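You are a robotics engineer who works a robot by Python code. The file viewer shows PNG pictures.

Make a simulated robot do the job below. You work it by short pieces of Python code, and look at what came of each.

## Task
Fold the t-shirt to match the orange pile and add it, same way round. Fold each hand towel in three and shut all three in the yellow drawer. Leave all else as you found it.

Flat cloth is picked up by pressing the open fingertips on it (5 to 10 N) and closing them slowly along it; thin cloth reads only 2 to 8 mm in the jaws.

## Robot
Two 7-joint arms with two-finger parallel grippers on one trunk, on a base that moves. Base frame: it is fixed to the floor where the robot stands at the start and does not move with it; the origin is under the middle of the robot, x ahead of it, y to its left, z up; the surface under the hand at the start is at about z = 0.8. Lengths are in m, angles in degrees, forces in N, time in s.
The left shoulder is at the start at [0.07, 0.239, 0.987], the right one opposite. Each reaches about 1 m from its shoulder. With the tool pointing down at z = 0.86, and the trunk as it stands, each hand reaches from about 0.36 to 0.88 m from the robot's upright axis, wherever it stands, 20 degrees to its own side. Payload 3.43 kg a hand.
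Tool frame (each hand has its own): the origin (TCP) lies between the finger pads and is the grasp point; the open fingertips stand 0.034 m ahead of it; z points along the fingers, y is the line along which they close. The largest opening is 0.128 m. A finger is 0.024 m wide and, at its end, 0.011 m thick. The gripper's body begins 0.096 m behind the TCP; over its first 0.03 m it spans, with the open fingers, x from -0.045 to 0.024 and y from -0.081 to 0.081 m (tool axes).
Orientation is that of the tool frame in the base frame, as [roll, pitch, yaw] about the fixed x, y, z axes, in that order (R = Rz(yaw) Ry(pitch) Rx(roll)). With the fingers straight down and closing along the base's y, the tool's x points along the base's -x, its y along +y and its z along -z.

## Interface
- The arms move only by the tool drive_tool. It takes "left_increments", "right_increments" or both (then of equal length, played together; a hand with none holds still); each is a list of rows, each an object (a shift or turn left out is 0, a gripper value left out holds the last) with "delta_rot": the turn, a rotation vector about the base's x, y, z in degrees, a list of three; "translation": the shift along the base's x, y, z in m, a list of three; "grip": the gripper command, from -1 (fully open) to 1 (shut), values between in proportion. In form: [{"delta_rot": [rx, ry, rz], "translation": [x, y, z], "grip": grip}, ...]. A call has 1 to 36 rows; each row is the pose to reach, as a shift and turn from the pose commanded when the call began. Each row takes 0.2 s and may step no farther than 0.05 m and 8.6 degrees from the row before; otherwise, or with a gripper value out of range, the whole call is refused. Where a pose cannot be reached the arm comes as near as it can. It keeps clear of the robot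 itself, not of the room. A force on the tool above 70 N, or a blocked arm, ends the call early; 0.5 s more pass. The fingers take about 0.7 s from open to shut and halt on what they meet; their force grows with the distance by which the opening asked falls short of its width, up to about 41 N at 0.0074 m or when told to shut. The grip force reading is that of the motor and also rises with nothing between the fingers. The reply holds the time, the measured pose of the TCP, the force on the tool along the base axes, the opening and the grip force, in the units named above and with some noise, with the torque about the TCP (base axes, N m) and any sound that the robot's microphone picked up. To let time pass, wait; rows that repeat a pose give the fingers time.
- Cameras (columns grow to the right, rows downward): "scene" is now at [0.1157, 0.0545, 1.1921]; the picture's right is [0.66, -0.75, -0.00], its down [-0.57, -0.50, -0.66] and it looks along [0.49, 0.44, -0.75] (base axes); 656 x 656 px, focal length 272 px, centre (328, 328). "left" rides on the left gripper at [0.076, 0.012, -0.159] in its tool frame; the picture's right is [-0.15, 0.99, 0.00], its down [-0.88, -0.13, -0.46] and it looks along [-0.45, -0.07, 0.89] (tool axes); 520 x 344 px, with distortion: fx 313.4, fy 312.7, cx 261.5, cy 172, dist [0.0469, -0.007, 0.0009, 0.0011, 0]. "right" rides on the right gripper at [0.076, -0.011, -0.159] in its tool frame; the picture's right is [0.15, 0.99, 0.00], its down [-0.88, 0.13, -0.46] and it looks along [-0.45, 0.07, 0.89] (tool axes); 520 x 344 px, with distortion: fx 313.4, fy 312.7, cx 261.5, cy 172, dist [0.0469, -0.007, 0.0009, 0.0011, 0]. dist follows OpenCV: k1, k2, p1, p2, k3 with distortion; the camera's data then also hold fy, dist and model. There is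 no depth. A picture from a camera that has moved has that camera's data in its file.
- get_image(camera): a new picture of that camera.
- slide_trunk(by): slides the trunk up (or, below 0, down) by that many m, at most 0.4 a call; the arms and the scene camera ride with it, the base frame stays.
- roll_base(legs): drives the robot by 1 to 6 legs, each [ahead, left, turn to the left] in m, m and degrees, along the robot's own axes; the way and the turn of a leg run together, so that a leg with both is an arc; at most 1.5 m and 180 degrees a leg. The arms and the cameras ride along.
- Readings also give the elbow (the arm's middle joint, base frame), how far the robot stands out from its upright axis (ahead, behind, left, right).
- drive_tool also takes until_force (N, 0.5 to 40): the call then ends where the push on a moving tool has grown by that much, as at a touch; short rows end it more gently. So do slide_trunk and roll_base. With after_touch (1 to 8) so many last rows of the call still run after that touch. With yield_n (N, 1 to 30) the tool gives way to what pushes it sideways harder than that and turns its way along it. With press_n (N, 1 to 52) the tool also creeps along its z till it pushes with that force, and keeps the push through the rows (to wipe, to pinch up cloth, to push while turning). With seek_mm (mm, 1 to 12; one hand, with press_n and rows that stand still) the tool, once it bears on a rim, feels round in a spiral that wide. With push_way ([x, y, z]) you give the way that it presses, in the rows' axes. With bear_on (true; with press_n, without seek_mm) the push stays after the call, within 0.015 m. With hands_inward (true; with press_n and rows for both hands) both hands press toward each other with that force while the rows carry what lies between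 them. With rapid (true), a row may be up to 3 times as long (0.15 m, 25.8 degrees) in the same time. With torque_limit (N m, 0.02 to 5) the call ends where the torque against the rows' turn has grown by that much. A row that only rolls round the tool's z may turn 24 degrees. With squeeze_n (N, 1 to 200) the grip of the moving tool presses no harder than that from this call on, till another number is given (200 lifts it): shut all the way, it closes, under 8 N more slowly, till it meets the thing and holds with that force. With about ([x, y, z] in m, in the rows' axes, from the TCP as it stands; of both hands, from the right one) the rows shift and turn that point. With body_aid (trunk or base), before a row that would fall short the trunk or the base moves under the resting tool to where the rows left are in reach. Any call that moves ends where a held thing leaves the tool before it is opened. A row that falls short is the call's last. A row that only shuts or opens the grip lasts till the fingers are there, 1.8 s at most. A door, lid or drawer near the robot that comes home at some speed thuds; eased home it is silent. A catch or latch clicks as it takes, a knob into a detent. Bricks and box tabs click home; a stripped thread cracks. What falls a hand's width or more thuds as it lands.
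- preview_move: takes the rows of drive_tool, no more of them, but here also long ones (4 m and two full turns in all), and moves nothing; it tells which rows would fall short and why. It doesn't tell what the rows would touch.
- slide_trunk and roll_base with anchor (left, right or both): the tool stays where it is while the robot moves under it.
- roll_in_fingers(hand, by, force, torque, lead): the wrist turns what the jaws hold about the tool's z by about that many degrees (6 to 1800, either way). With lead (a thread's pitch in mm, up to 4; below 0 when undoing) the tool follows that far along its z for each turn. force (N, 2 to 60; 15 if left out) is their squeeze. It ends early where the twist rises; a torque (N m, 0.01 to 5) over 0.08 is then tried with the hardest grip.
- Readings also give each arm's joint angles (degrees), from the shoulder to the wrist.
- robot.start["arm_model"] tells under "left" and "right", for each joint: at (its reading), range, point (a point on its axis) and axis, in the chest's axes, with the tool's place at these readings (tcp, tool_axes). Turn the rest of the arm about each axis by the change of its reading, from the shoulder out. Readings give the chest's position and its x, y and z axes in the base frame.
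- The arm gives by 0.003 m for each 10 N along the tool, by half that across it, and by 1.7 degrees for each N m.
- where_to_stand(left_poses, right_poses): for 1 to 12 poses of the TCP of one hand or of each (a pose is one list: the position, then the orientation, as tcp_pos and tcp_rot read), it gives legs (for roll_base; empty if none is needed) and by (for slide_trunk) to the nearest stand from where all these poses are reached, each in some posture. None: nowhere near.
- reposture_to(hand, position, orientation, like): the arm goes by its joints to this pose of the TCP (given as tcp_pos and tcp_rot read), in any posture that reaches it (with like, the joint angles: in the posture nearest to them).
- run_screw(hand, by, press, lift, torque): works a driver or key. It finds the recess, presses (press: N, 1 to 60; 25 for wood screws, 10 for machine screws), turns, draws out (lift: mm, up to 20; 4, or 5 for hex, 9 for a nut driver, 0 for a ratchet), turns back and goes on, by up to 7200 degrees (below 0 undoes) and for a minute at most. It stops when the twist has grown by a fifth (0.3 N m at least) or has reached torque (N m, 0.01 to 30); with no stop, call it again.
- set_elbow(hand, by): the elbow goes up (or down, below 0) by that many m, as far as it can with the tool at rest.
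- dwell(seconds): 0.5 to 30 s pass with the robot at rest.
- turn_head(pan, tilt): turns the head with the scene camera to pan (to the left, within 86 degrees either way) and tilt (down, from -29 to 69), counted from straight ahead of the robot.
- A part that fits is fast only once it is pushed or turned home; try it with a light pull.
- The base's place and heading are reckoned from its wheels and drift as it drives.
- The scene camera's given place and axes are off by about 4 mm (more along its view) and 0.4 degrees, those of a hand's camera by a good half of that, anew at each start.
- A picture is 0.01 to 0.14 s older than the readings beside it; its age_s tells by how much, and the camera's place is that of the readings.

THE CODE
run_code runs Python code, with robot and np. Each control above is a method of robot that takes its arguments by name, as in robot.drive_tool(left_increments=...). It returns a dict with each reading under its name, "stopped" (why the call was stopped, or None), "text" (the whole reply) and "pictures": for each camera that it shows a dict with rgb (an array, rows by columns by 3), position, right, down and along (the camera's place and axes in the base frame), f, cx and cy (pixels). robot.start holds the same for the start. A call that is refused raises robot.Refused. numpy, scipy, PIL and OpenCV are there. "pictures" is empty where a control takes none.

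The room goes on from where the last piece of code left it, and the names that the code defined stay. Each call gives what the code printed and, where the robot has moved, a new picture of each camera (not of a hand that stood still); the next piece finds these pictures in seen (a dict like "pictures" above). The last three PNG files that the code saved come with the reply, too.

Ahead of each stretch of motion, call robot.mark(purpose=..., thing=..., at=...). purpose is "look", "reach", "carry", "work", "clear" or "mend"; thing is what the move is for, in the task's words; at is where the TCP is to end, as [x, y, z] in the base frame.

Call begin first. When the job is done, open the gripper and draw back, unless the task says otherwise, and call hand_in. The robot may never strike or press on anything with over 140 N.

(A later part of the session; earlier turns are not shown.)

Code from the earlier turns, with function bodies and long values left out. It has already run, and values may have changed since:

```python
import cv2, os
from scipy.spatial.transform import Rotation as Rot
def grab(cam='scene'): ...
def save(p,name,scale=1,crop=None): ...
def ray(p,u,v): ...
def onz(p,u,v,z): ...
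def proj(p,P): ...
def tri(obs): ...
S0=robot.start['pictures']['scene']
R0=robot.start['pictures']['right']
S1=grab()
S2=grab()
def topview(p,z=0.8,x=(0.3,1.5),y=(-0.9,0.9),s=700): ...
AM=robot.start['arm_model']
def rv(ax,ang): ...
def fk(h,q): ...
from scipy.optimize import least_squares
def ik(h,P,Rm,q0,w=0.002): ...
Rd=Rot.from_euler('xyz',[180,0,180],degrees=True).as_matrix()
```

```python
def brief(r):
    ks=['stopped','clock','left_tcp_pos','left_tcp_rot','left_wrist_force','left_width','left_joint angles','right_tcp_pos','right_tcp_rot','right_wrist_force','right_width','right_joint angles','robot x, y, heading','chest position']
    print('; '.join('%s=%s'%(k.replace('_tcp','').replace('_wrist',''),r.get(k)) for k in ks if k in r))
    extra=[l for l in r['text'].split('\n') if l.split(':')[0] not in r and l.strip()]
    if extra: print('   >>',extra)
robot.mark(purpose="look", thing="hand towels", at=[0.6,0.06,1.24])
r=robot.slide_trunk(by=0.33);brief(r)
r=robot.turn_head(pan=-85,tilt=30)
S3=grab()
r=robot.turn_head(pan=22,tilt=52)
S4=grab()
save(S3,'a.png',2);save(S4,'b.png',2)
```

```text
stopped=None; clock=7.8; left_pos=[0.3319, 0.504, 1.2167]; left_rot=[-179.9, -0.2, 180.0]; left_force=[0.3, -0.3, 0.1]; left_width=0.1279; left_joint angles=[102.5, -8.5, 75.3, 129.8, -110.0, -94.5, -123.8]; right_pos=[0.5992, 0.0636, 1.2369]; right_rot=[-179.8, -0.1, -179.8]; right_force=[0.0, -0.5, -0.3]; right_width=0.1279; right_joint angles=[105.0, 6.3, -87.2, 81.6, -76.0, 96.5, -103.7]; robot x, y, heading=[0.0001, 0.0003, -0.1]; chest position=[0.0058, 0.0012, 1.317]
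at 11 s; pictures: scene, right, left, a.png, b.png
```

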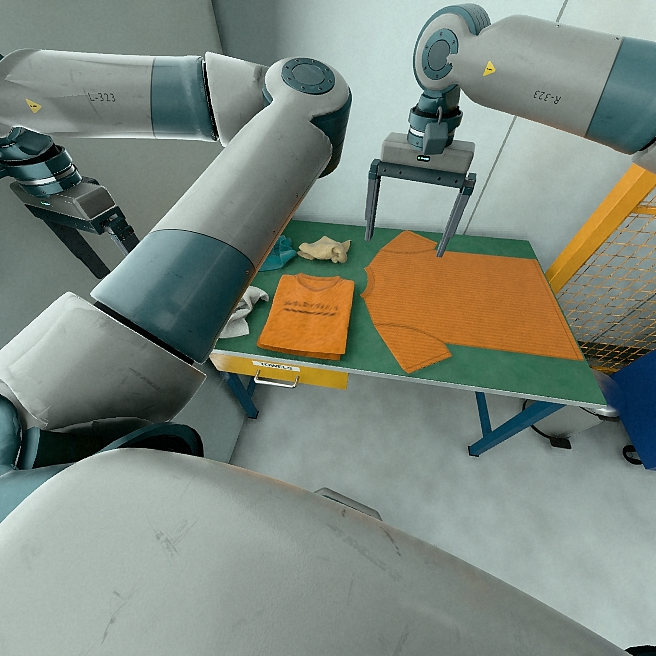

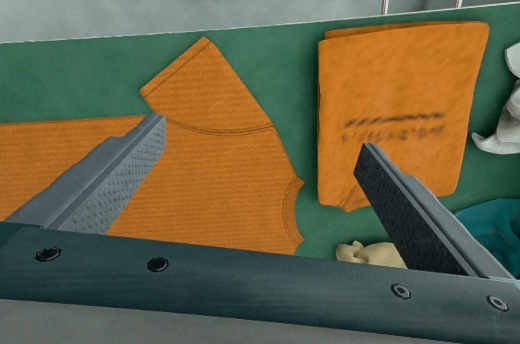

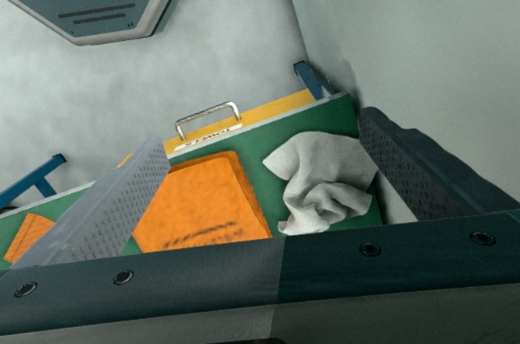

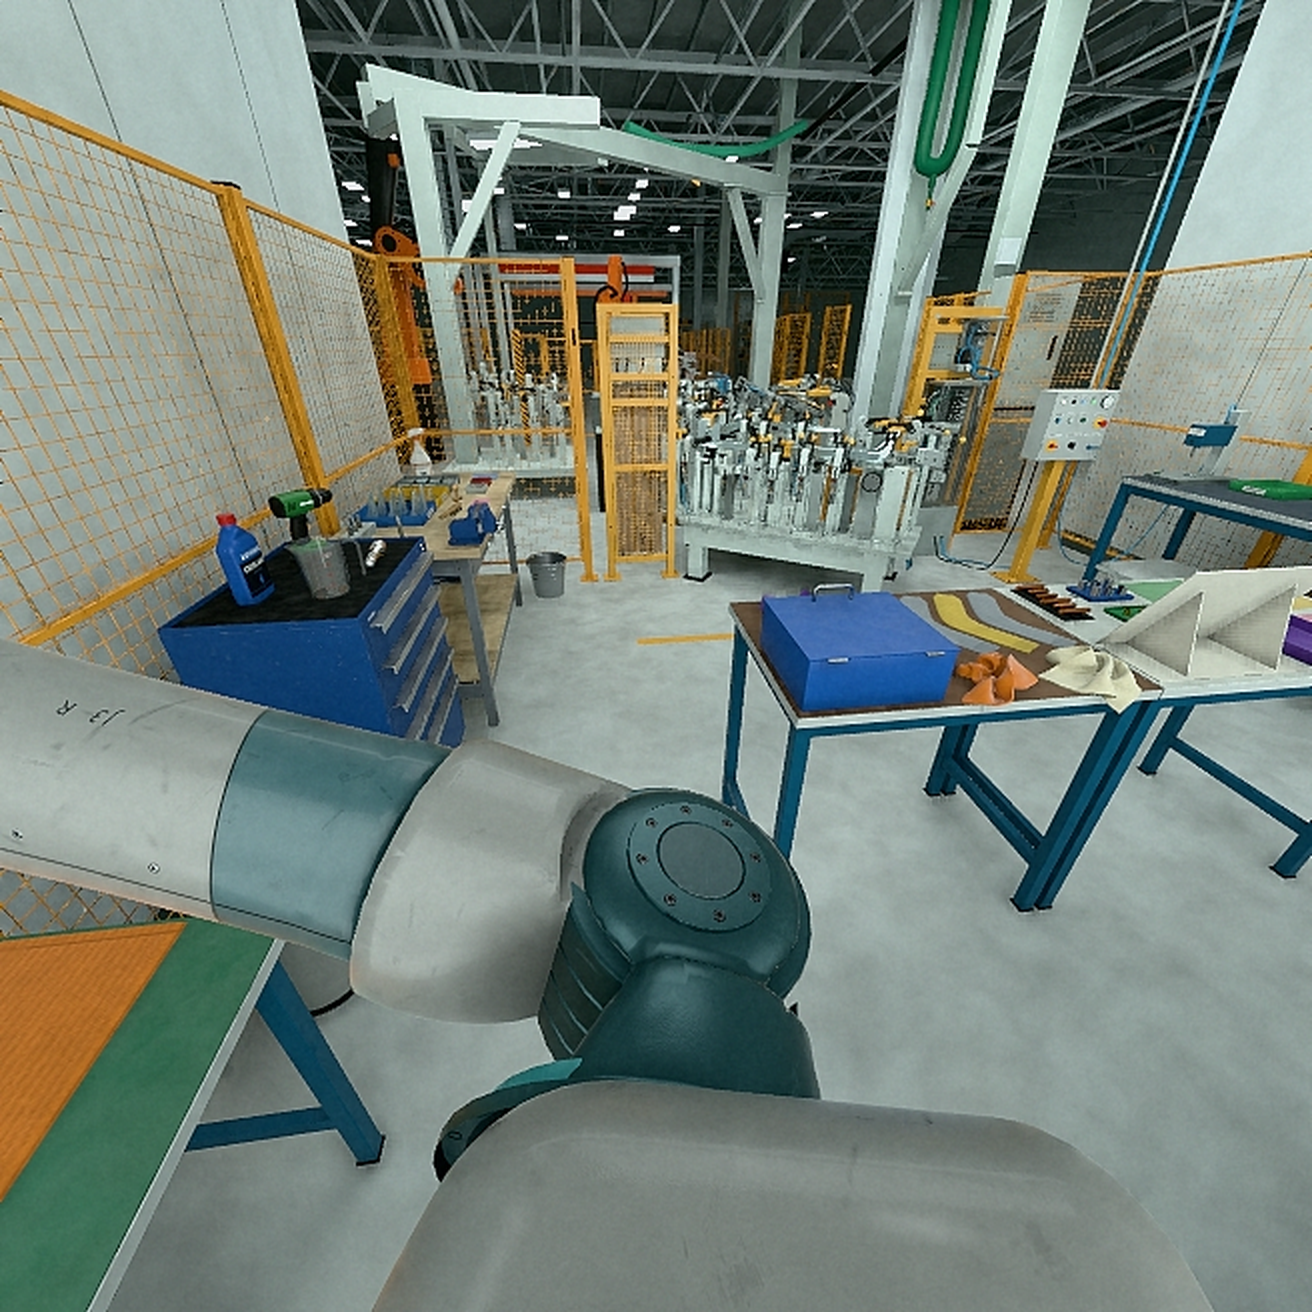

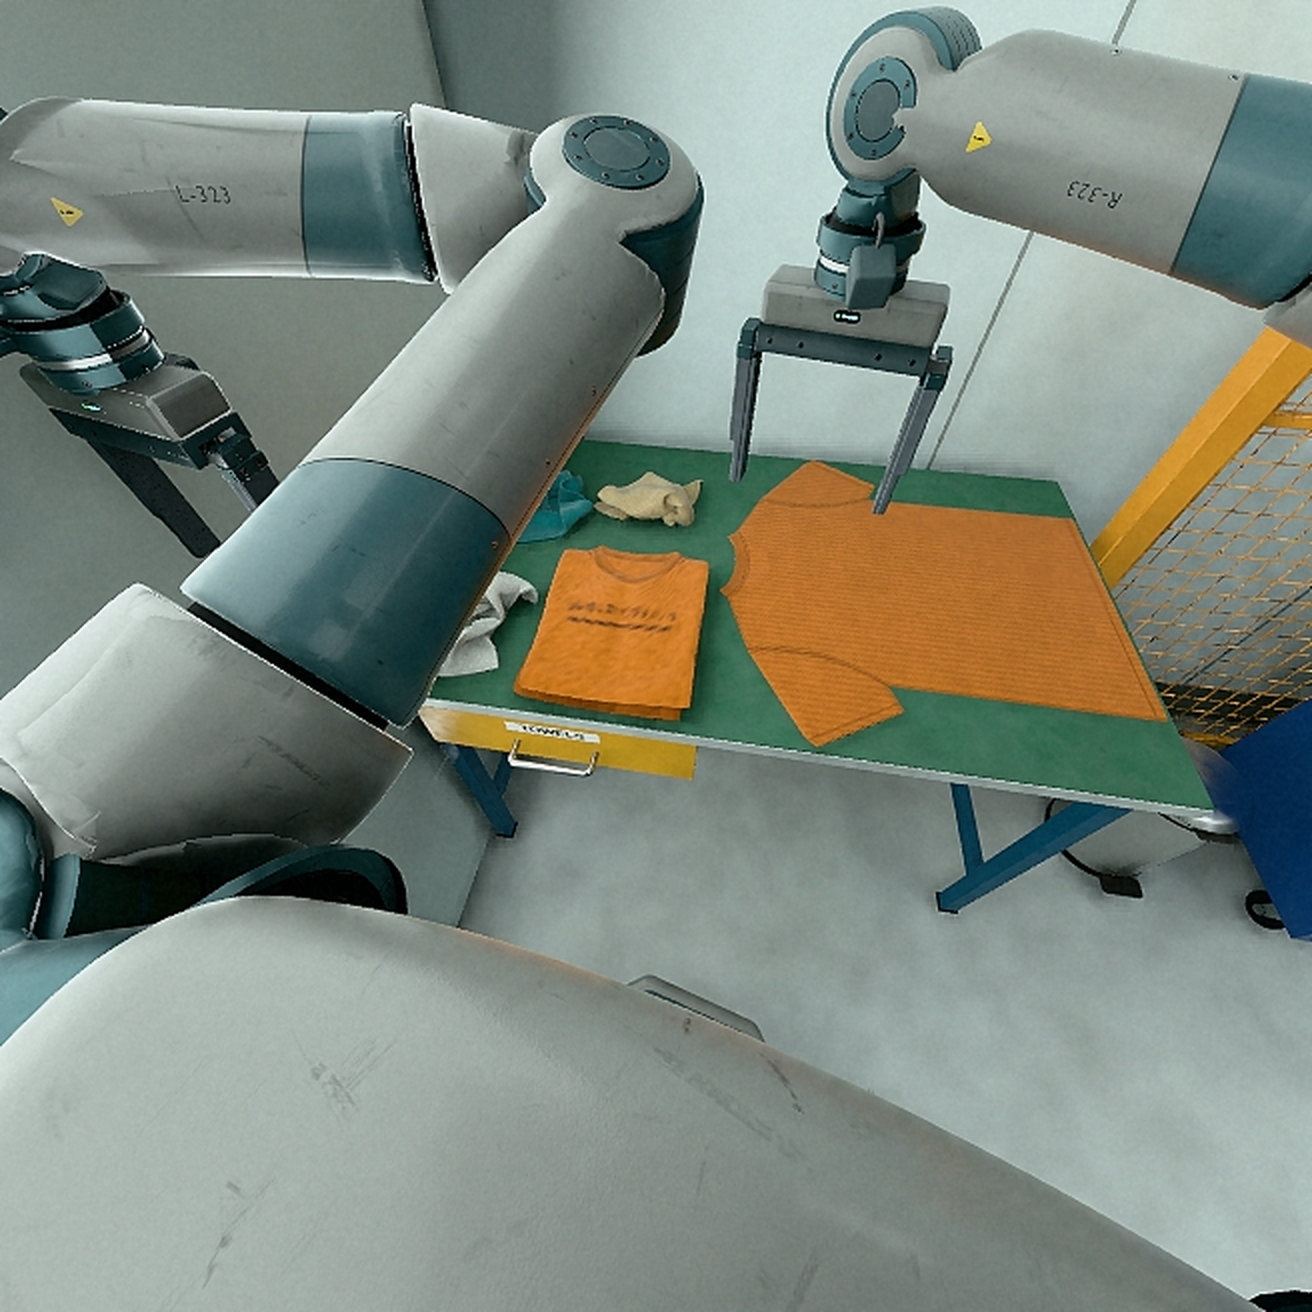

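```python
R4=seen['right'];L4=seen['left']
TH=np.radians(12.7)
def Rz(a): return np.array([[np.cos(a),-np.sin(a),0],[np.sin(a),np.cos(a),0],[0,0,1]])
RT=Rz(TH); OT=np.zeros(3)
def T2B(p): return np.array(p,float)@RT.T+OT
def B2T(p): return (np.array(p,float)-OT)@RT
def tv(p,z=0.8,x=(0.45,1.35),y=(-0.78,0.62),s=900,grid=True,step=0.1):
    W=int((y[1]-y[0])*s);H=int((x[1]-x[0])*s)
    Y,X=np.meshgrid(y[1]-np.arange(W)/s,x[1]-np.arange(H)/s)
    uv=proj(p,T2B(np.stack([X.ravel(),Y.ravel(),np.full(X.size,z)],1))).reshape(H,W,2).astype(np.float32)
    im=cv2.remap(np.ascontiguousarray(p['rgb']),uv[...,0],uv[...,1],cv2.INTER_CUBIC)
    if grid:
      xs=np.arange(np.ceil(x[0]/step)*step,x[1],step);ys=np.arange(np.ceil(y[0]/step)*step,y[1],step)
      for xx in xs:
        r_=int(round((x[1]-xx)*s));cv2.putText(im,'%.2f'%xx,(2,r_+4),0,0.42,(255,255,0),1)
        for yy in ys:
            cv2.drawMarker(im,(int(round((y[1]-yy)*s)),r_),(255,0,255),cv2.MARKER_CROSS,5,1)
      for yy in ys:
        c_=int(round((y[1]-yy)*s));cv2.putText(im,'%.2f'%yy,(c_-16,12),0,0.42,(255,255,0),1)
    return im
save(tv(S4),'a.png');save(tv(R4),'b.png');save(S3,'c.png',5,(360,270,656,390))
```

```text
at 11 s; pictures: a.png, b.png, c.png
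```

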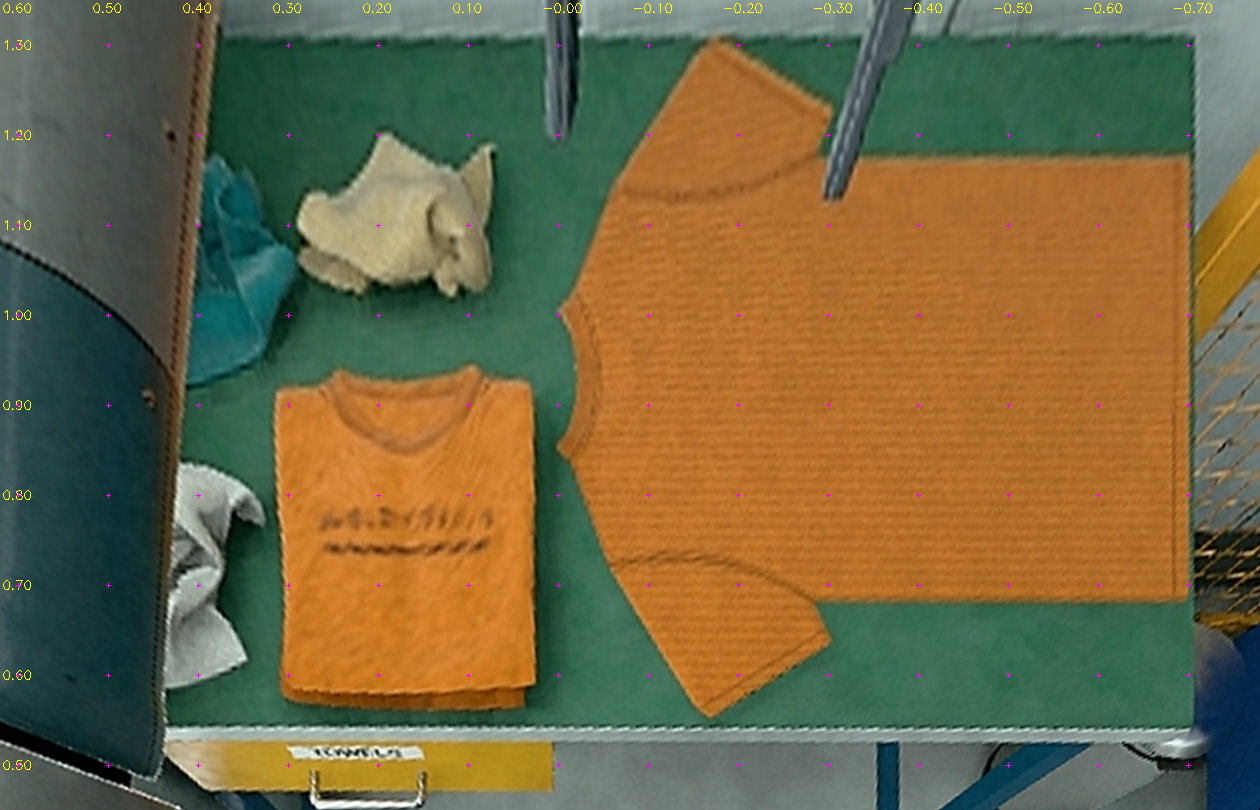

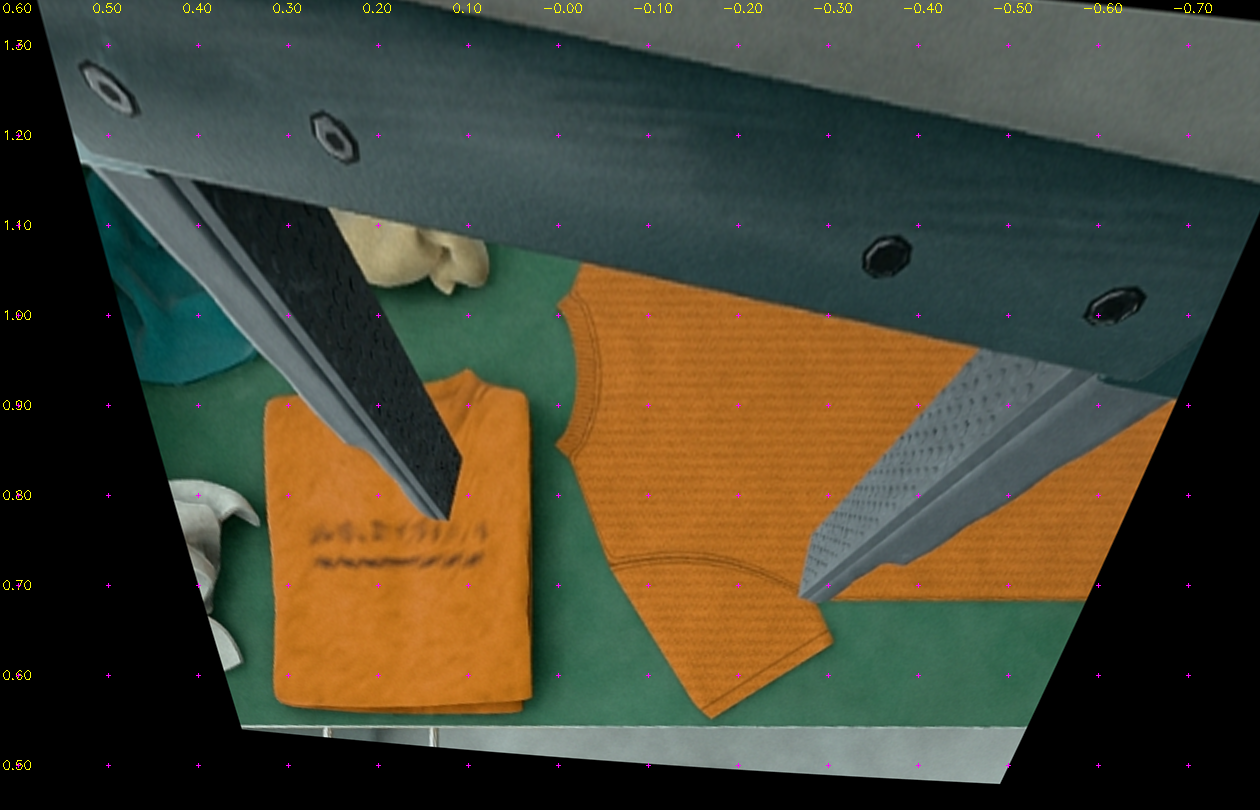

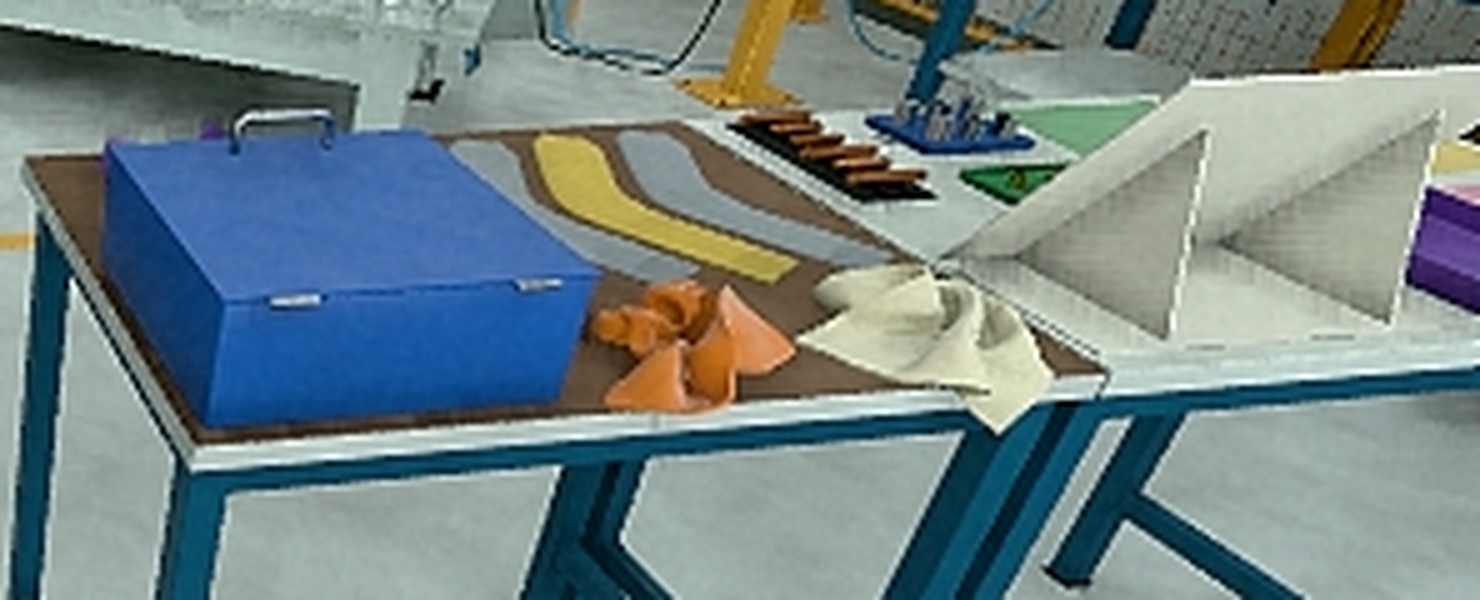

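```python
# pile height and size by two views
def uvT(p,P): return proj(p,T2B(P))[0]
for z in (0.82,0.835):
    pass
def tvpx(c,r,x=(0.45,1.35),y=(-0.78,0.62),s=900,z=0.8): return [x[1]-r/s,y[1]-c/s,z]
for n,a,b in [('collarR',(473,366),(468,370)),('printL',(324,548),(315,561)),('printR',(489,546),(484,560)),('NRtop',(536,685),(531,697)),('NLtop',(280,686),(275,700)),('FR',(531,383),(528,394)),('FL',(276,390),(265,400)),('NRlow',(524,708),(522,712))]:
    X,e=tri([(S4,*uvT(S4,tvpx(*a))),(R4,*uvT(R4,tvpx(*b)))]);print(n,B2T(X),e)
def Ry(a): return np.array([[np.cos(a),0,np.sin(a)],[0,1,0],[-np.sin(a),0,np.cos(a)]])
def Rx(a): return np.array([[1,0,0],[0,np.cos(a),-np.sin(a)],[0,np.sin(a),np.cos(a)]])
def ori(yaw=0,tilt=0,roll=0):
    # table frame; tilt>0 points the fingers toward +x of the yawed frame, roll>0 toward its +y
    return Rz(np.radians(yaw))@Rx(np.radians(roll))@Ry(-np.radians(tilt))@np.diag([-1.,1,-1])
TIP=0.034
def chk(h,stand,poses,q0,verbose=True):
    u,v,hd,cz=stand;Rc=Rz(np.radians(hd));q=np.array(q0,float);out=[]
    for tip,R in poses:
        P=np.array(tip)-TIP*R[:,2]
        q,e,er=ik(h,Rc.T@(P-[u,v,cz]),Rc.T@R,q)
        el=Rc@fk(h,q)[2][3]+[u,v,cz]
        out.append((q,e,er,el))
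        if verbose: print(h[0],np.round(tip,2),np.round(q),'err %.3f %.1f'%(e,er),'elb',np.round(el,2))
    return out
qA=[45,45,-50,110,60,-100,50]
for st in [(0.22,-0.42,0,1.27),(0.32,-0.42,0,1.25)]:
    print(st)
    chk('left',st,[([0.588,-0.183,0.8],ori(0,15)),([0.79,-0.183,0.95],ori(0,-5)),([0.975,-0.183,0.82],ori(0,-25))],qA)
    chk('right',st,[([0.70,-0.665,0.8],ori(0,15)),([0.79,-0.665,0.88],ori(0,-5)),([0.865,-0.665,0.82],ori(0,-30))],qA)
for st in [(0.33,-0.40,0,1.2),(0.33,-0.40,0,1.12)]:
    print(st)
    chk('left',st,[([1.26,-0.19,0.8],ori(0,40)),([1.07,-0.183,0.95],ori(0,45)),([0.89,-0.183,0.82],ori(0,50))],qA)
    chk('right',st,[([1.16,-0.665,0.8],ori(0,20)),([1.07,-0.665,0.88],ori(0,35)),([0.99,-0.665,0.82],ori(0,50))],qA)
```

```text
collarR [0.9267 0.0939 0.8159] [array([-0.4, -0.3]), array([-0.8, -0.4])]
printL [0.7145 0.2498 0.8329] [array([-0.4, -0.3]), array([-1. , -0.4])]
printR [0.7166 0.0739 0.8318] [array([-0.1, -0.1]), array([-0.3, -0.1])]
NRtop [0.5729 0.0247 0.8257] [array([-0.4, -0.2]), array([-0.7, -0.1])]
NLtop [0.5698 0.2967 0.8281] [array([0., 0.]), array([0.1, 0. ])]
FR [0.8944 0.0289 0.8272] [array([ 0., -0.]), array([-0., -0.])]
FL [0.8819 0.3008 0.8341] [array([-0.4, -0.5]), array([-1.1, -0.7])]
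NRlow [0.5582 0.0379 0.8089] [array([-0.2, -0.1]), array([-0.3, -0.1])]
(0.22, -0.42, 0, 1.27)
l [ 0.59 -0.18  0.8 ] [ 21.  50. -56. 142.  33. -99.  71.] err 0.006 1.2 elb [0.41 0.13 1.  ]
l [ 0.79 -0.18  0.95] [  60.   38.  -54.  103.   75. -113.   56.] err 0.000 0.0 elb [0.6  0.06 1.11]
l [ 0.98 -0.18  0.82] [ 74.   4. -64.  10.  65. -95.   5.] err 0.026 8.7 elb [ 0.7  -0.18  1.17]
r [ 0.7  -0.66  0.8 ] [ 31.  47. -54. 128.  40. -95.  63.] err 0.000 0.0 elb [ 0.46 -0.96  1.01]
r [ 0.79 -0.66  0.88] [  50.   36.  -49.  101.   65. -112.   50.] err 0.000 0.0 elb [ 0.58 -0.89  1.06]
r [ 0.86 -0.66  0.82] [  64.   14.  -58.   37.   65. -113.   19.] err 0.000 0.0 elb [ 0.67 -0.74  1.1 ]
(0.32, -0.42, 0, 1.25)
l [ 0.59 -0.18  0.8 ] [  15.   48.  -51.  142.   42. -106.   70.] err 0.059 14.3 elb [0.49 0.12 0.96]
l [ 0.79 -0.18  0.95] [  59.   45.  -55.  123.   83. -113.   71.] err 0.000 0.0 elb [0.67 0.1  1.1 ]
l [ 0.98 -0.18  0.82] [  67.   19.  -67.   47.   75. -109.   26.] err 0.000 0.0 elb [ 0.77 -0.07  1.1 ]
r [ 0.7  -0.66  0.8 ] [ 26.  51. -57. 142.  38. -99.  72.] err 0.009 1.9 elb [ 0.53 -0.98  1.  ]
r [ 0.79 -0.66  0.88] [  47.   43.  -50.  121.   72. -113.   65.] err 0.000 0.0 elb [ 0.64 -0.94  1.04]
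r [ 0.86 -0.66  0.82] [  59.   31.  -66.   76.   83. -113.   44.] err 0.000 0.0 elb [ 0.72 -0.86  1.07]
(0.33, -0.4, 0, 1.2)
l [ 1.26 -0.19  0.8 ] [ 63.  17. -59.  52.  35. -55.  34.] err 0.000 0.0 elb [ 0.77 -0.06  1.03]
l [ 1.07 -0.18  0.95] [ 58.  38. -55. 112.  32. -87.  56.] err 0.000 0.0 elb [0.7  0.08 1.03]
l [ 0.89 -0.18  0.82] [ 32.  47. -62. 136.   3. -87.  71.] err 0.000 0.0 elb [0.57 0.13 0.94]
r [ 1.16 -0.66  0.8 ] [ 62.  25. -55.  63.  48. -79.  28.] err 0.000 0.0 elb [ 0.76 -0.8   1.03]
r [ 1.07 -0.66  0.88] [ 53.  40. -51. 104.  39. -85.  47.] err 0.000 0.0 elb [ 0.68 -0.9   1.01]
r [ 0.99 -0.66  0.82] [ 33.  47. -51. 121.  13. -74.  60.] err 0.000 0.0 elb [ 0.58 -0.93  0.95]
(0.33, -0.4, 0, 1.12)
l [ 1.26 -0.19  0.8 ] [ 67.  20. -57.  59.  37. -64.  34.] err 0.000 0.0 elb [ 0.78 -0.04  0.98]
l [ 1.07 -0.18  0.95] [ 65.  38. -52. 113.  39. -94.  55.] err 0.000 0.0 elb [0.73 0.08 0.99]
l [ 0.89 -0.18  0.82] [ 41.  47. -59. 142.  15. -96.  70.] err 0.007 0.7 elb [0.62 0.13 0.9 ]
r [ 1.16 -0.66  0.8 ] [ 67.  27. -54.  67.  51. -87.  30.] err 0.000 0.0 elb [ 0.77 -0.81  0.99]
r [ 1.07 -0.66  0.88] [ 60.  40. -49. 105.  45. -92.  47.] err 0.000 0.0 elb [ 0.71 -0.9   0.97]
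r [ 0.99 -0.66  0.82] [ 41.  48. -50. 127.  21. -82.  60.] err 0.000 0.0 elb [ 0.61 -0.94  0.91]
at 11 s; pictures: none, as the robot has not moved
```

```python
ST={}
def upd(r):
    global ST
    if 'left_tcp_pos' in r: ST=r
    return r
def base_T():
    x,y,h=ST['robot x, y, heading'];p=B2T([x,y,0]);return p[0],p[1],h-np.degrees(TH)
def leg_to(u,v,hd,frm=None):
    u0,v0,h0=frm or base_T();th=np.radians(hd-h0)
    d=Rz(-np.radians(h0))@np.array([u-u0,v-v0,0])
    k=np.sinc(th/2/np.pi);d=Rz(-th/2)@d/k
    return [float(d[0]),float(d[1]),float(hd-h0)]
def pose(h,r=None):
    r=r or ST
    R=RT.T@Rot.from_euler('xyz',r[h+'_tcp_rot'],degrees=True).as_matrix()
    return B2T(r[h+'_tcp_pos'])+TIP*R[:,2],R
def ytr(R):
    e=Rot.from_matrix(R@np.diag([-1.,1,-1])).as_euler('ZXY',degrees=True);return np.round([e[0],-e[2],e[1]],1)
def show(r=None):
    r=r or ST
    s='t=%.1f stop=%s base=%s cz=%.3f'%(r['clock'],r['stopped'],np.round(base_T(),3),r['chest position'][2])
    for h in ('left','right'):
        t,R=pose(h,r)
        s+='\n  %s tip=%s ytr=%s F=%s w=%.4f gf=%.1f q=%s elb=%s'%(h[0],np.round(t,3),ytr(R),np.round(np.array(r[h+'_wrist_force'])@RT,1),r[h+'_width'],r[h+'_finger_force'],np.round(r[h+'_joint angles']).astype(int).tolist(),np.round(B2T(r[h+'_elbow']),2))
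    print(s)
    extra=[l for l in r['text'].split('\n') if l.split(':')[0] not in r and l.strip()]
    if extra: print('   >>',extra)
def tcpB(tip,R): return T2B(np.array(tip)-TIP*R[:,2])
def eulB(R): return Rot.from_matrix(RT@R).as_euler('xyz',degrees=True)
def mark(purpose,thing,tip,R=None):
    R=ori() if R is None else R
    robot.mark(purpose=purpose,thing=thing,at=[round(float(a),3) for a in tcpB(tip,R)])
upd(r)
mark('reach','t-shirt',[0.588,-0.183,0.93])
lg=leg_to(0.21,-0.42,0);print(lg)
r=upd(robot.roll_base(legs=[lg]));show()
r=upd(robot.turn_head(pan=0,tilt=52))
```

```text
[0.25590773191761224, -0.39508233498623546, 12.799999999999999]
t=14.6 stop=None base=[ 0.218 -0.423  0.6  ] cz=1.317
  l tip=[0.542 0.084 1.184] ytr=[ 0.6 -0.2 -0.1] F=[ 0.1 -0.1  0. ] w=0.1279 gf=0.1 q=[103, -8, 75, 130, -110, -95, -124] elb=[ 0.7  -0.21  1.42]
  r tip=[ 0.815 -0.352  1.204] ytr=[ 0.8 -0.1 -0.1] F=[0.4 0.1 0.3] w=0.1279 gf=0.0 q=[105, 6, -87, 82, -76, 97, -104] elb=[ 0.7  -0.67  1.43]
at 16 s; pictures: scene, right, left
```

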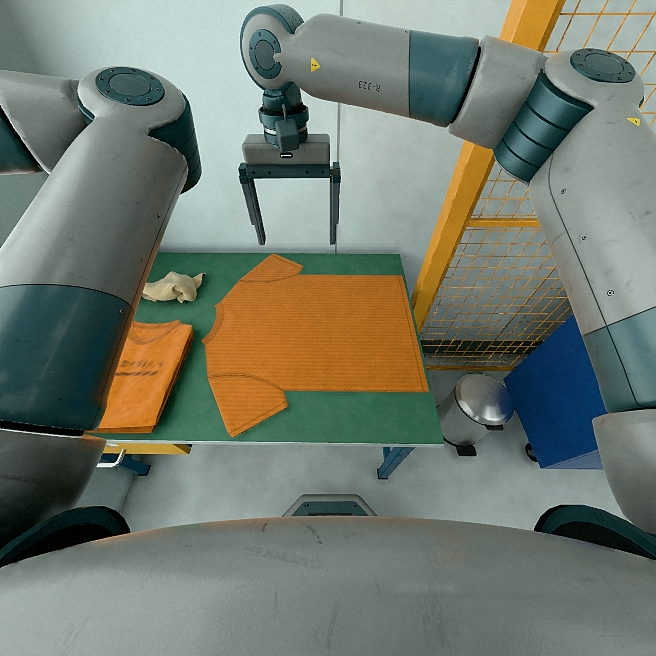

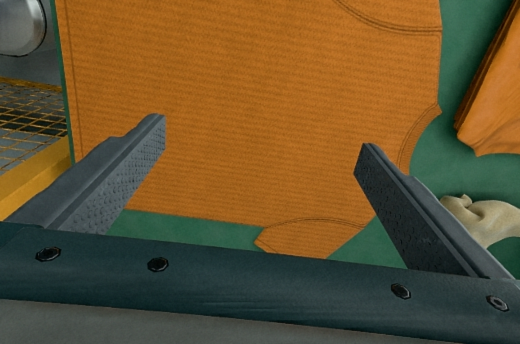

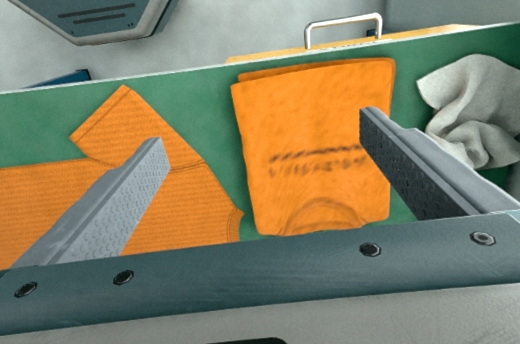

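```python
S5=seen['scene'];L5=seen['left'];R5=seen['right']
save(tv(S5),'a.png');save(tv(L5),'b.png');save(tv(R5),'c.png')
```

```text
at 16 s; pictures: a.png, b.png, c.png
```

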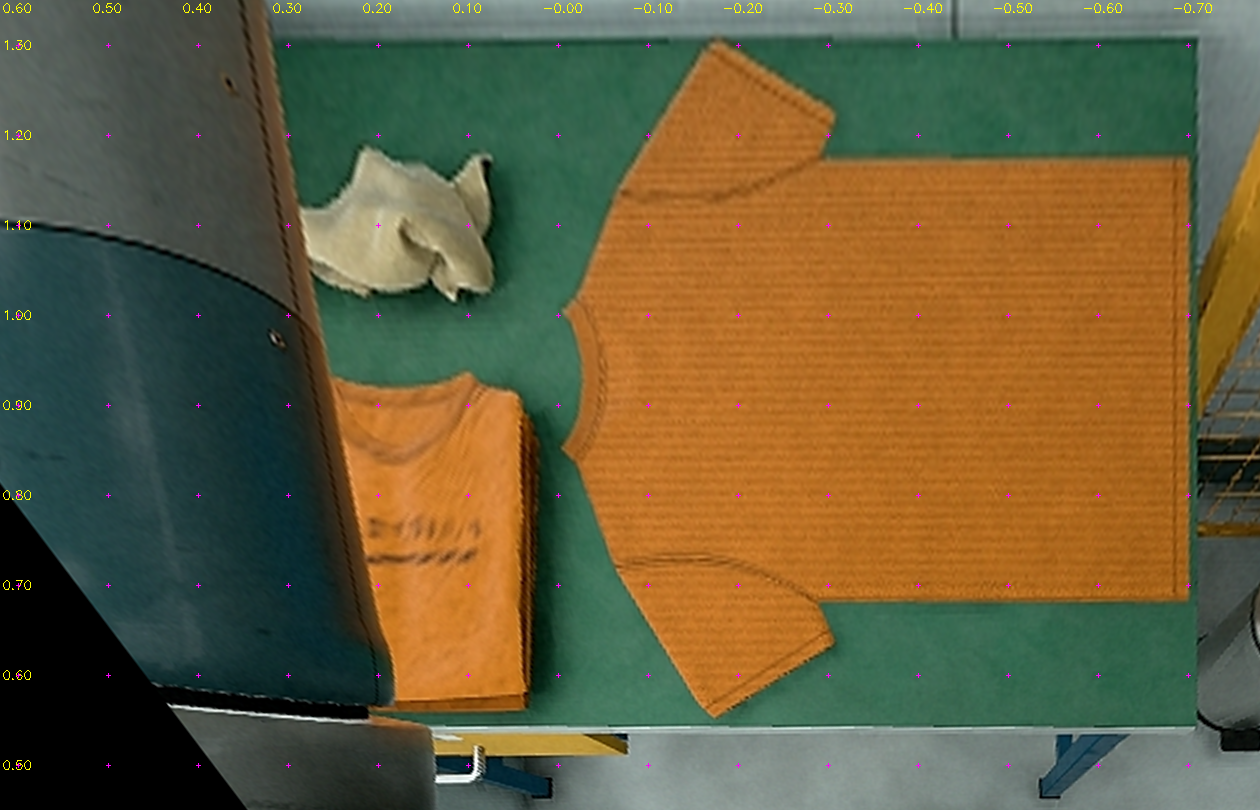

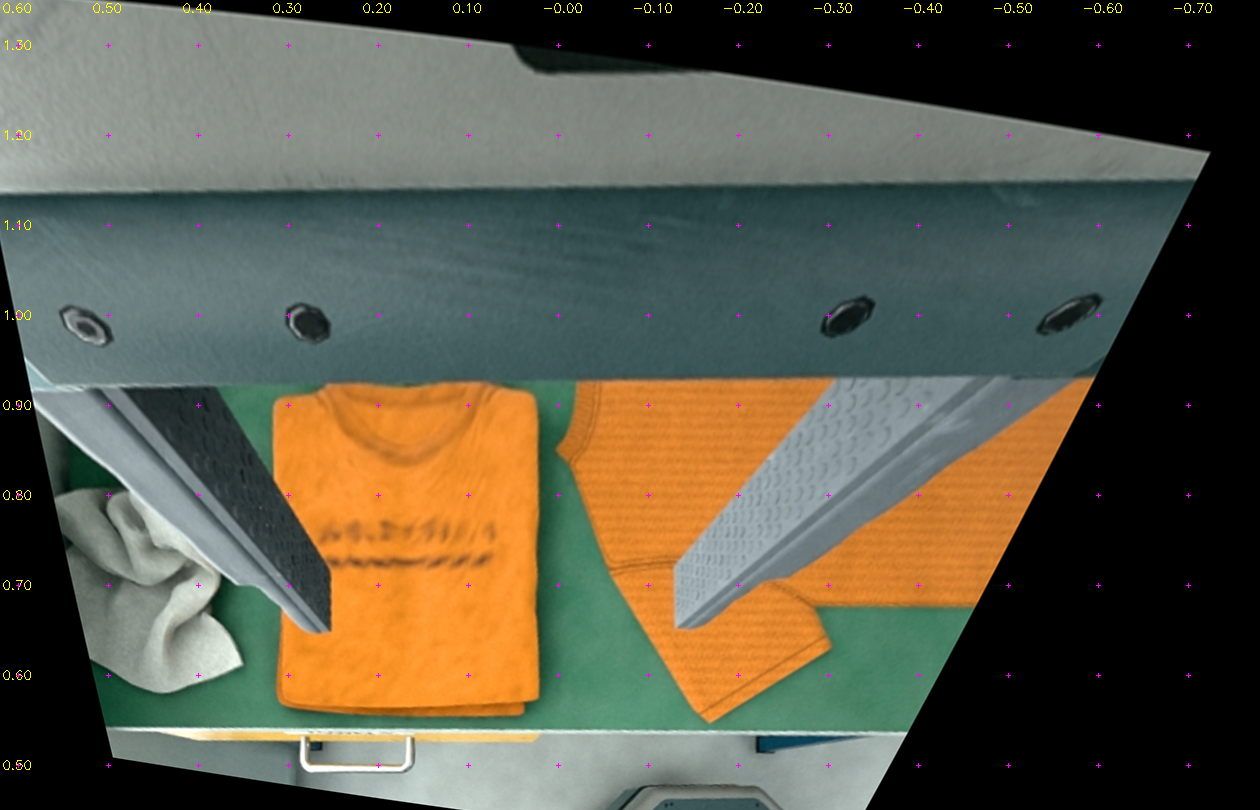

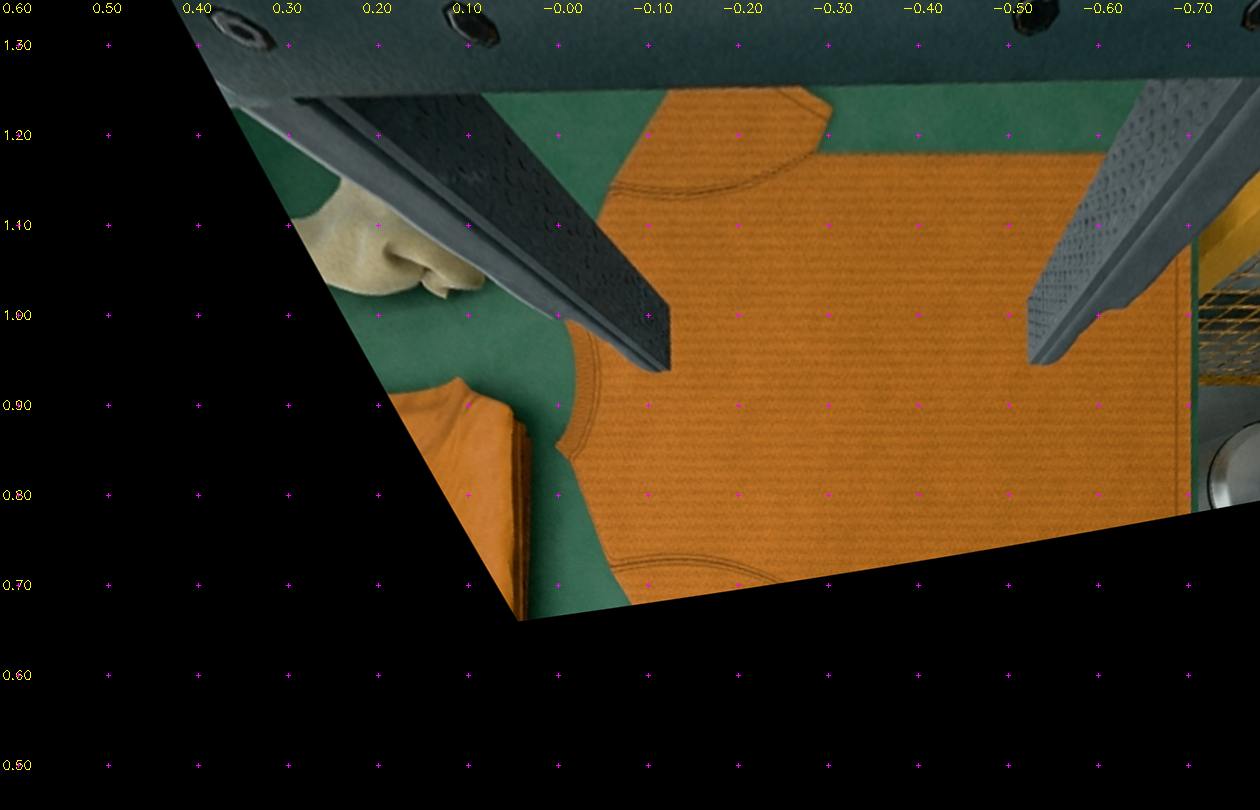

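```python
def stand_now():
    u,v,h=base_T();return (u,v,h,ST['chest position'][2])
for cz in (1.317,1.26):
    st=stand_now()[:3]+(cz,)
    chk('left',st,[([0.588,-0.183,0.92],ori(0,8)),([0.588,-0.183,0.8],ori(0,8)),([0.79,-0.183,0.95],ori(0,-5)),([0.975,-0.183,0.82],ori(0,-15))],qA)
    chk('right',st,[([0.70,-0.665,0.92],ori(0,15)),([0.70,-0.665,0.8],ori(0,15)),([0.79,-0.665,0.88],ori(0,-5)),([0.865,-0.665,0.82],ori(0,-30))],qA)
```

```text
l [ 0.59 -0.18  0.92] [  34.   48.  -51.  142.   57. -110.   74.] err 0.012 3.4 elb [0.47 0.12 1.08]
l [ 0.59 -0.18  0.8 ] [ 22.  49. -59. 134.  36. -95.  68.] err 0.000 0.0 elb [0.41 0.12 1.05]
l [ 0.79 -0.18  0.95] [  53.   35.  -50.  101.   67. -113.   52.] err 0.000 0.0 elb [0.59 0.05 1.12]
l [ 0.98 -0.18  0.82] [ 70.   3. -60.  10.  59. -86.   5.] err 0.013 4.5 elb [ 0.69 -0.18  1.19]
r [ 0.7  -0.66  0.92] [  37.   48.  -51.  134.   48. -103.   66.] err 0.000 0.0 elb [ 0.49 -0.96  1.09]
r [ 0.7  -0.66  0.8 ] [ 28.  47. -57. 123.  35. -89.  62.] err 0.000 0.0 elb [ 0.45 -0.95  1.05]
r [ 0.79 -0.66  0.88] [  47.   36.  -51.   99.   62. -107.   48.] err 0.000 0.0 elb [ 0.57 -0.89  1.09]
r [ 0.86 -0.66  0.82] [  63.   10.  -57.   26.   61. -107.   13.] err 0.000 0.0 elb [ 0.68 -0.71  1.14]
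l [ 0.59 -0.18  0.92] [  45.   48.  -51.  142.   72. -113.   79.] err 0.019 6.3 elb [0.51 0.12 1.06]
l [ 0.59 -0.18  0.8 ] [ 31.  51. -61. 140.  44. -99.  74.] err 0.000 0.0 elb [0.44 0.13 1.02]
l [ 0.79 -0.18  0.95] [  62.   37.  -55.  103.   76. -113.   56.] err 0.000 0.0 elb [0.6  0.06 1.11]
l [ 0.98 -0.18  0.82] [ 75.   4. -66.  10.  66. -92.   5.] err 0.007 2.3 elb [ 0.7  -0.18  1.16]
r [ 0.7  -0.66  0.92] [  44.   47.  -48.  137.   57. -109.   69.] err 0.000 0.0 elb [ 0.52 -0.96  1.05]
r [ 0.7  -0.66  0.8 ] [ 33.  48. -55. 129.  41. -95.  64.] err 0.000 0.0 elb [ 0.47 -0.96  1.01]
r [ 0.79 -0.66  0.88] [  52.   37.  -50.  102.   66. -112.   52.] err 0.000 0.0 elb [ 0.58 -0.89  1.05]
r [ 0.86 -0.66  0.82] [  65.   16.  -61.   40.   69. -113.   21.] err 0.000 0.0 elb [ 0.68 -0.75  1.1 ]
at 16 s; pictures: none, as the robot has not moved
```

```python
def repost(h,tip,R,like=None):
    kw=dict(hand=h,position=[float(a) for a in tcpB(tip,R)],orientation=[float(a) for a in eulB(R)])
    if like is not None: kw['like']=[float(a) for a in like]
    return upd(robot.reposture_to(**kw))
mark('reach','t-shirt',[0.70,-0.665,0.90])
try:
    repost('right',[0.70,-0.665,0.90],ori(0,12),[37,48,-51,130,48,-103,66]);show()
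except robot.Refused as e: print('refused',e)
mark('reach','t-shirt',[0.59,-0.185,0.89])
try:
    repost('left',[0.595,-0.185,0.89],ori(0,3),[34,48,-51,138,57,-108,74]);show()
except robot.Refused as e: print('refused',e)
```

```text
t=22.6 stop=None base=[ 0.218 -0.423  0.6  ] cz=1.317
  l tip=[0.541 0.083 1.185] ytr=[ 0.7 -0.1  0. ] F=[ 0.4 -0.3  0.5] w=0.1279 gf=0.1 q=[102, -9, 75, 130, -110, -95, -124] elb=[ 0.7  -0.21  1.42]
  r tip=[ 0.7   -0.665  0.9  ] ytr=[ 0.  11.9  0.2] F=[-0.1  0.6 -0.7] w=0.1279 gf=0.0 q=[36, 47, -51, 132, 49, -102, 65] elb=[ 0.49 -0.96  1.08]
t=32.9 stop=None base=[ 0.218 -0.423  0.6  ] cz=1.317
  l tip=[ 0.595 -0.185  0.89 ] ytr=[-0.1  2.9 -0.2] F=[-0.2 -0.5  0.3] w=0.1279 gf=0.0 q=[32, 48, -52, 140, 55, -108, 73] elb=[0.46 0.12 1.07]
  r tip=[ 0.7   -0.665  0.9  ] ytr=[ 0.  11.9  0.1] F=[-0.2  0.2 -0.5] w=0.1279 gf=0.1 q=[36, 47, -51, 132, 49, -102, 65] elb=[ 0.49 -0.96  1.08]
at 33 s; pictures: scene, right, left
```

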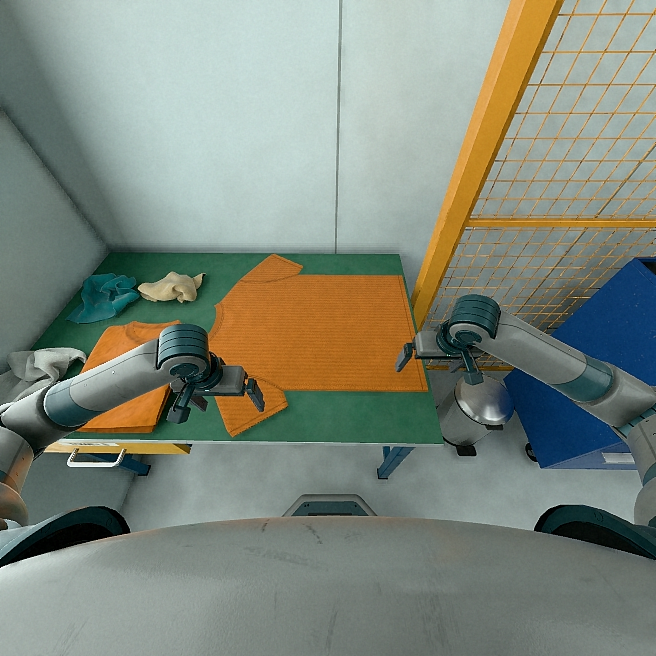

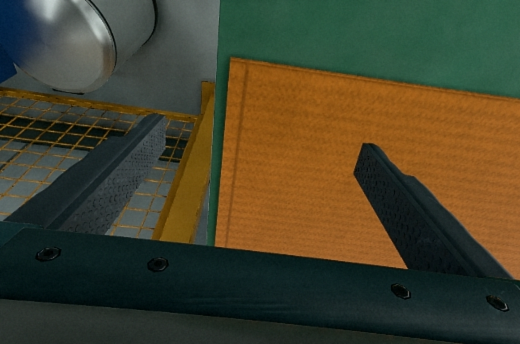

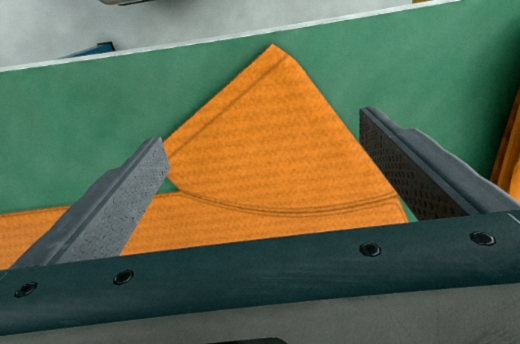

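```python
from scipy.interpolate import PchipInterpolator
def px(p,u,v,z=0.8): return B2T(onz(p,u,v,z))
print('hem',px(seen['right'],230,57,0.802),'sleeve',px(seen['left'],274,44,0.802),px(seen['left'],150,160,0.802),px(seen['left'],396,198,0.802))
S6=seen['scene']
def gcmd(w): return float(np.clip(1-2*w/0.128,-1,1))
def plan(W,speed=0.2,rot=35,n=None,ease=True):
    """W: hand -> list of (tip,R,width or None); all lists equally long. Smooth rows through the waypoints."""
    hs=list(W);K=len(W[hs[0]]);D={}
    for h in hs:
        t0,R0=pose(h);tips=[t0];Rs=[R0];ws=[None]
        for wp in W[h]:
            tips.append(tips[-1] if wp[0] is None else np.array(wp[0],float));Rs.append(Rs[-1] if wp[1] is None else wp[1]);ws.append(wp[2] if len(wp)>2 else None)
        D[h]=(np.array(tips),Rs,ws)
    dur=np.zeros(K)
    for h in hs:
        tips,Rs,ws=D[h]
        for i in range(K):
            dur[i]=max(dur[i],np.linalg.norm(tips[i+1]-tips[i])/speed,np.degrees(Rot.from_matrix(Rs[i+1]@Rs[i].T).magnitude())/rot,0.1)
    tk=np.r_[0,np.cumsum(dur)];N=n or max(2,int(np.ceil(tk[-1]/0.2*(1.2 if ease else 1))))
    while True:
        s=np.arange(1,N+1)/N
        if ease: s=s-0.35*np.sin(2*np.pi*s)/(2*np.pi)
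        ts=np.clip(s*tk[-1],0,tk[-1]);out={};ok=True
        for h in hs:
            tips,Rs,ws=D[h];P=PchipInterpolator(tk,tips)(ts)
            from scipy.spatial.transform import Slerp
            RR=Slerp(tk,Rot.from_matrix(np.array(Rs)))(ts).as_matrix()
            p0=tcpB(tips[0],Rs[0]);RB0=RT@Rs[0];rows=[];pp=p0;pR=RB0;wprev=ST[h+'_width'];wk=[wprev]
            for w in ws[1:]: wk.append(wk[-1] if w is None else w)
            first=next((i for i,w in enumerate(ws) if w is not None),None)
            for j in range(N):
                p=tcpB(P[j],RR[j]);RB=RT@RR[j]
                if np.linalg.norm(p-pp)>0.049 or np.degrees(Rot.from_matrix(RB@pR.T).magnitude())>8.4: ok=False
                row={'translation':[float(a) for a in p-p0],'delta_rot':[float(a) for a in Rot.from_matrix(RB@RB0.T).as_rotvec(degrees=True)]}
                if first is not None and ts[j]>tk[first-1]: row['grip']=gcmd(np.interp(ts[j],tk,wk))
                rows.append(row);pp=p;pR=RB
            out[h+'_increments']=rows
        if ok: return out
        N+=1
def prev(rows):
    r=robot.preview_move(**rows);return r['text']
def go(L=None,R=None,speed=0.2,rot=35,n=None,hold=0,check=True,ease=True,**kw):
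    W={}
    if L: W['left']=L
    if R: W['right']=R
    rows=plan(W,speed,rot,n,ease)
    for k in rows: rows[k]+= [dict(rows[k][-1]) for _ in range(hold)]
    N=len(next(iter(rows.values())))
    if N>36: raise RuntimeError('too many rows %d'%N)
    if check:
        t=prev(rows)
        if 'short' in t and not okprev(t): raise RuntimeError(t)
    r=upd(robot.drive_tool(**rows,**kw));show();return r
def okprev(t): return False
rows=plan({'left':[([0.588,-0.182,0.81],ori(0,8),0.04)],'right':[([0.70,-0.665,0.81],ori(0,12),0.04)]},speed=0.12)
print(robot.preview_move(**rows))
```

```text
hem [ 0.6818 -0.6977  0.802 ] sleeve [ 0.5483 -0.1675  0.802 ] [ 0.6366 -0.3025  0.802 ] [ 0.7197 -0.0591  0.802 ]
{'stopped': None, 'text': 'every row is in reach', 'every row is in reach': '', 'pictures': {}}
at 33 s; pictures: scene
```

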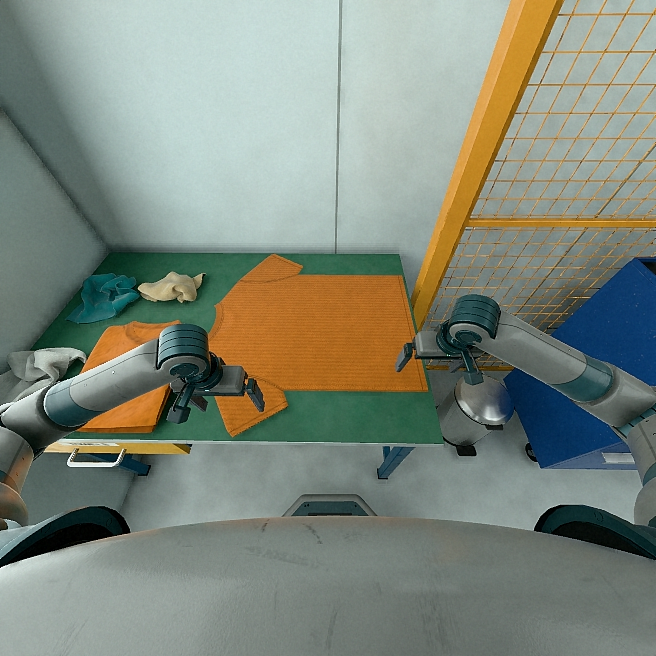

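```python
def go(L=None,R=None,speed=0.2,rot=35,n=None,hold=0,check=True,ease=True,quiet=False,**kw):
    W={}
    if L: W['left']=L
    if R: W['right']=R
    rows=plan(W,speed,rot,n,ease)
    for k in rows: rows[k]+= [dict(rows[k][-1]) for _ in range(hold)]
    N=len(next(iter(rows.values())))
    if N>36: raise RuntimeError('too many rows %d'%N)
    if check:
        t=prev(rows)
        if 'every row is in reach' not in t: raise RuntimeError(t)
    r=upd(robot.drive_tool(**rows,**kw))
    if not quiet or r['stopped']: show()
    return r
def pinch(hands,press=7,pre=5,ncl=8,**kw):
    rows={}
    for h in hands:
        g0=gcmd(ST[h+'_width'])
        rows[h+'_increments']=[{'translation':[0,0,0]} for _ in range(pre)]+[{'translation':[0,0,0],'grip':float(g0+(1-g0)*(i+1)/ncl)} for i in range(ncl)]+[{'translation':[0,0,0],'grip':1.0} for _ in range(2)]
    r=upd(robot.drive_tool(**rows,press_n=press,**kw));show();return r
mark('reach','t-shirt',[0.586,-0.184,0.80])
go(L=[([0.588,-0.184,0.84],ori(0,6),0.045),([0.585,-0.184,0.809],ori(0,8),0.045)],R=[([0.70,-0.663,0.84],ori(0,12),0.045),([0.699,-0.663,0.809],ori(0,12),0.045)],speed=0.1)
pinch(['left','right'])
```

```text
t=34.5 stop=None base=[ 0.218 -0.423  0.6  ] cz=1.317
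  l tip=[ 0.585 -0.184  0.809] ytr=[-0.1  8.   0.1] F=[ 0.1 -0.3  1. ] w=0.0449 gf=0.2 q=[24, 49, -60, 137, 37, -96, 70] elb=[0.42 0.13 1.05]
  r tip=[ 0.699 -0.663  0.809] ytr=[ 0.  12.2  0.1] F=[ 0.4  0.3 -0.2] w=0.0449 gf=0.0 q=[29, 46, -55, 124, 39, -92, 61] elb=[ 0.46 -0.95  1.05]
t=39.3 stop=None base=[ 0.218 -0.423  0.6  ] cz=1.317
  l tip=[ 0.586 -0.185  0.804] ytr=[-0.1  8.4  0.1] F=[ 0.1 -0.4  7.8] w=0.0026 gf=40.4 q=[23, 49, -60, 136, 36, -95, 70] elb=[0.41 0.13 1.05]
  r tip=[ 0.7   -0.663  0.805] ytr=[ 0.2 11.8 -0.2] F=[-1.2 -0.8  6.8] w=0.0000 gf=31.1 q=[29, 46, -55, 123, 39, -92, 61] elb=[ 0.46 -0.95  1.05]
at 39 s; pictures: scene, right, left
```

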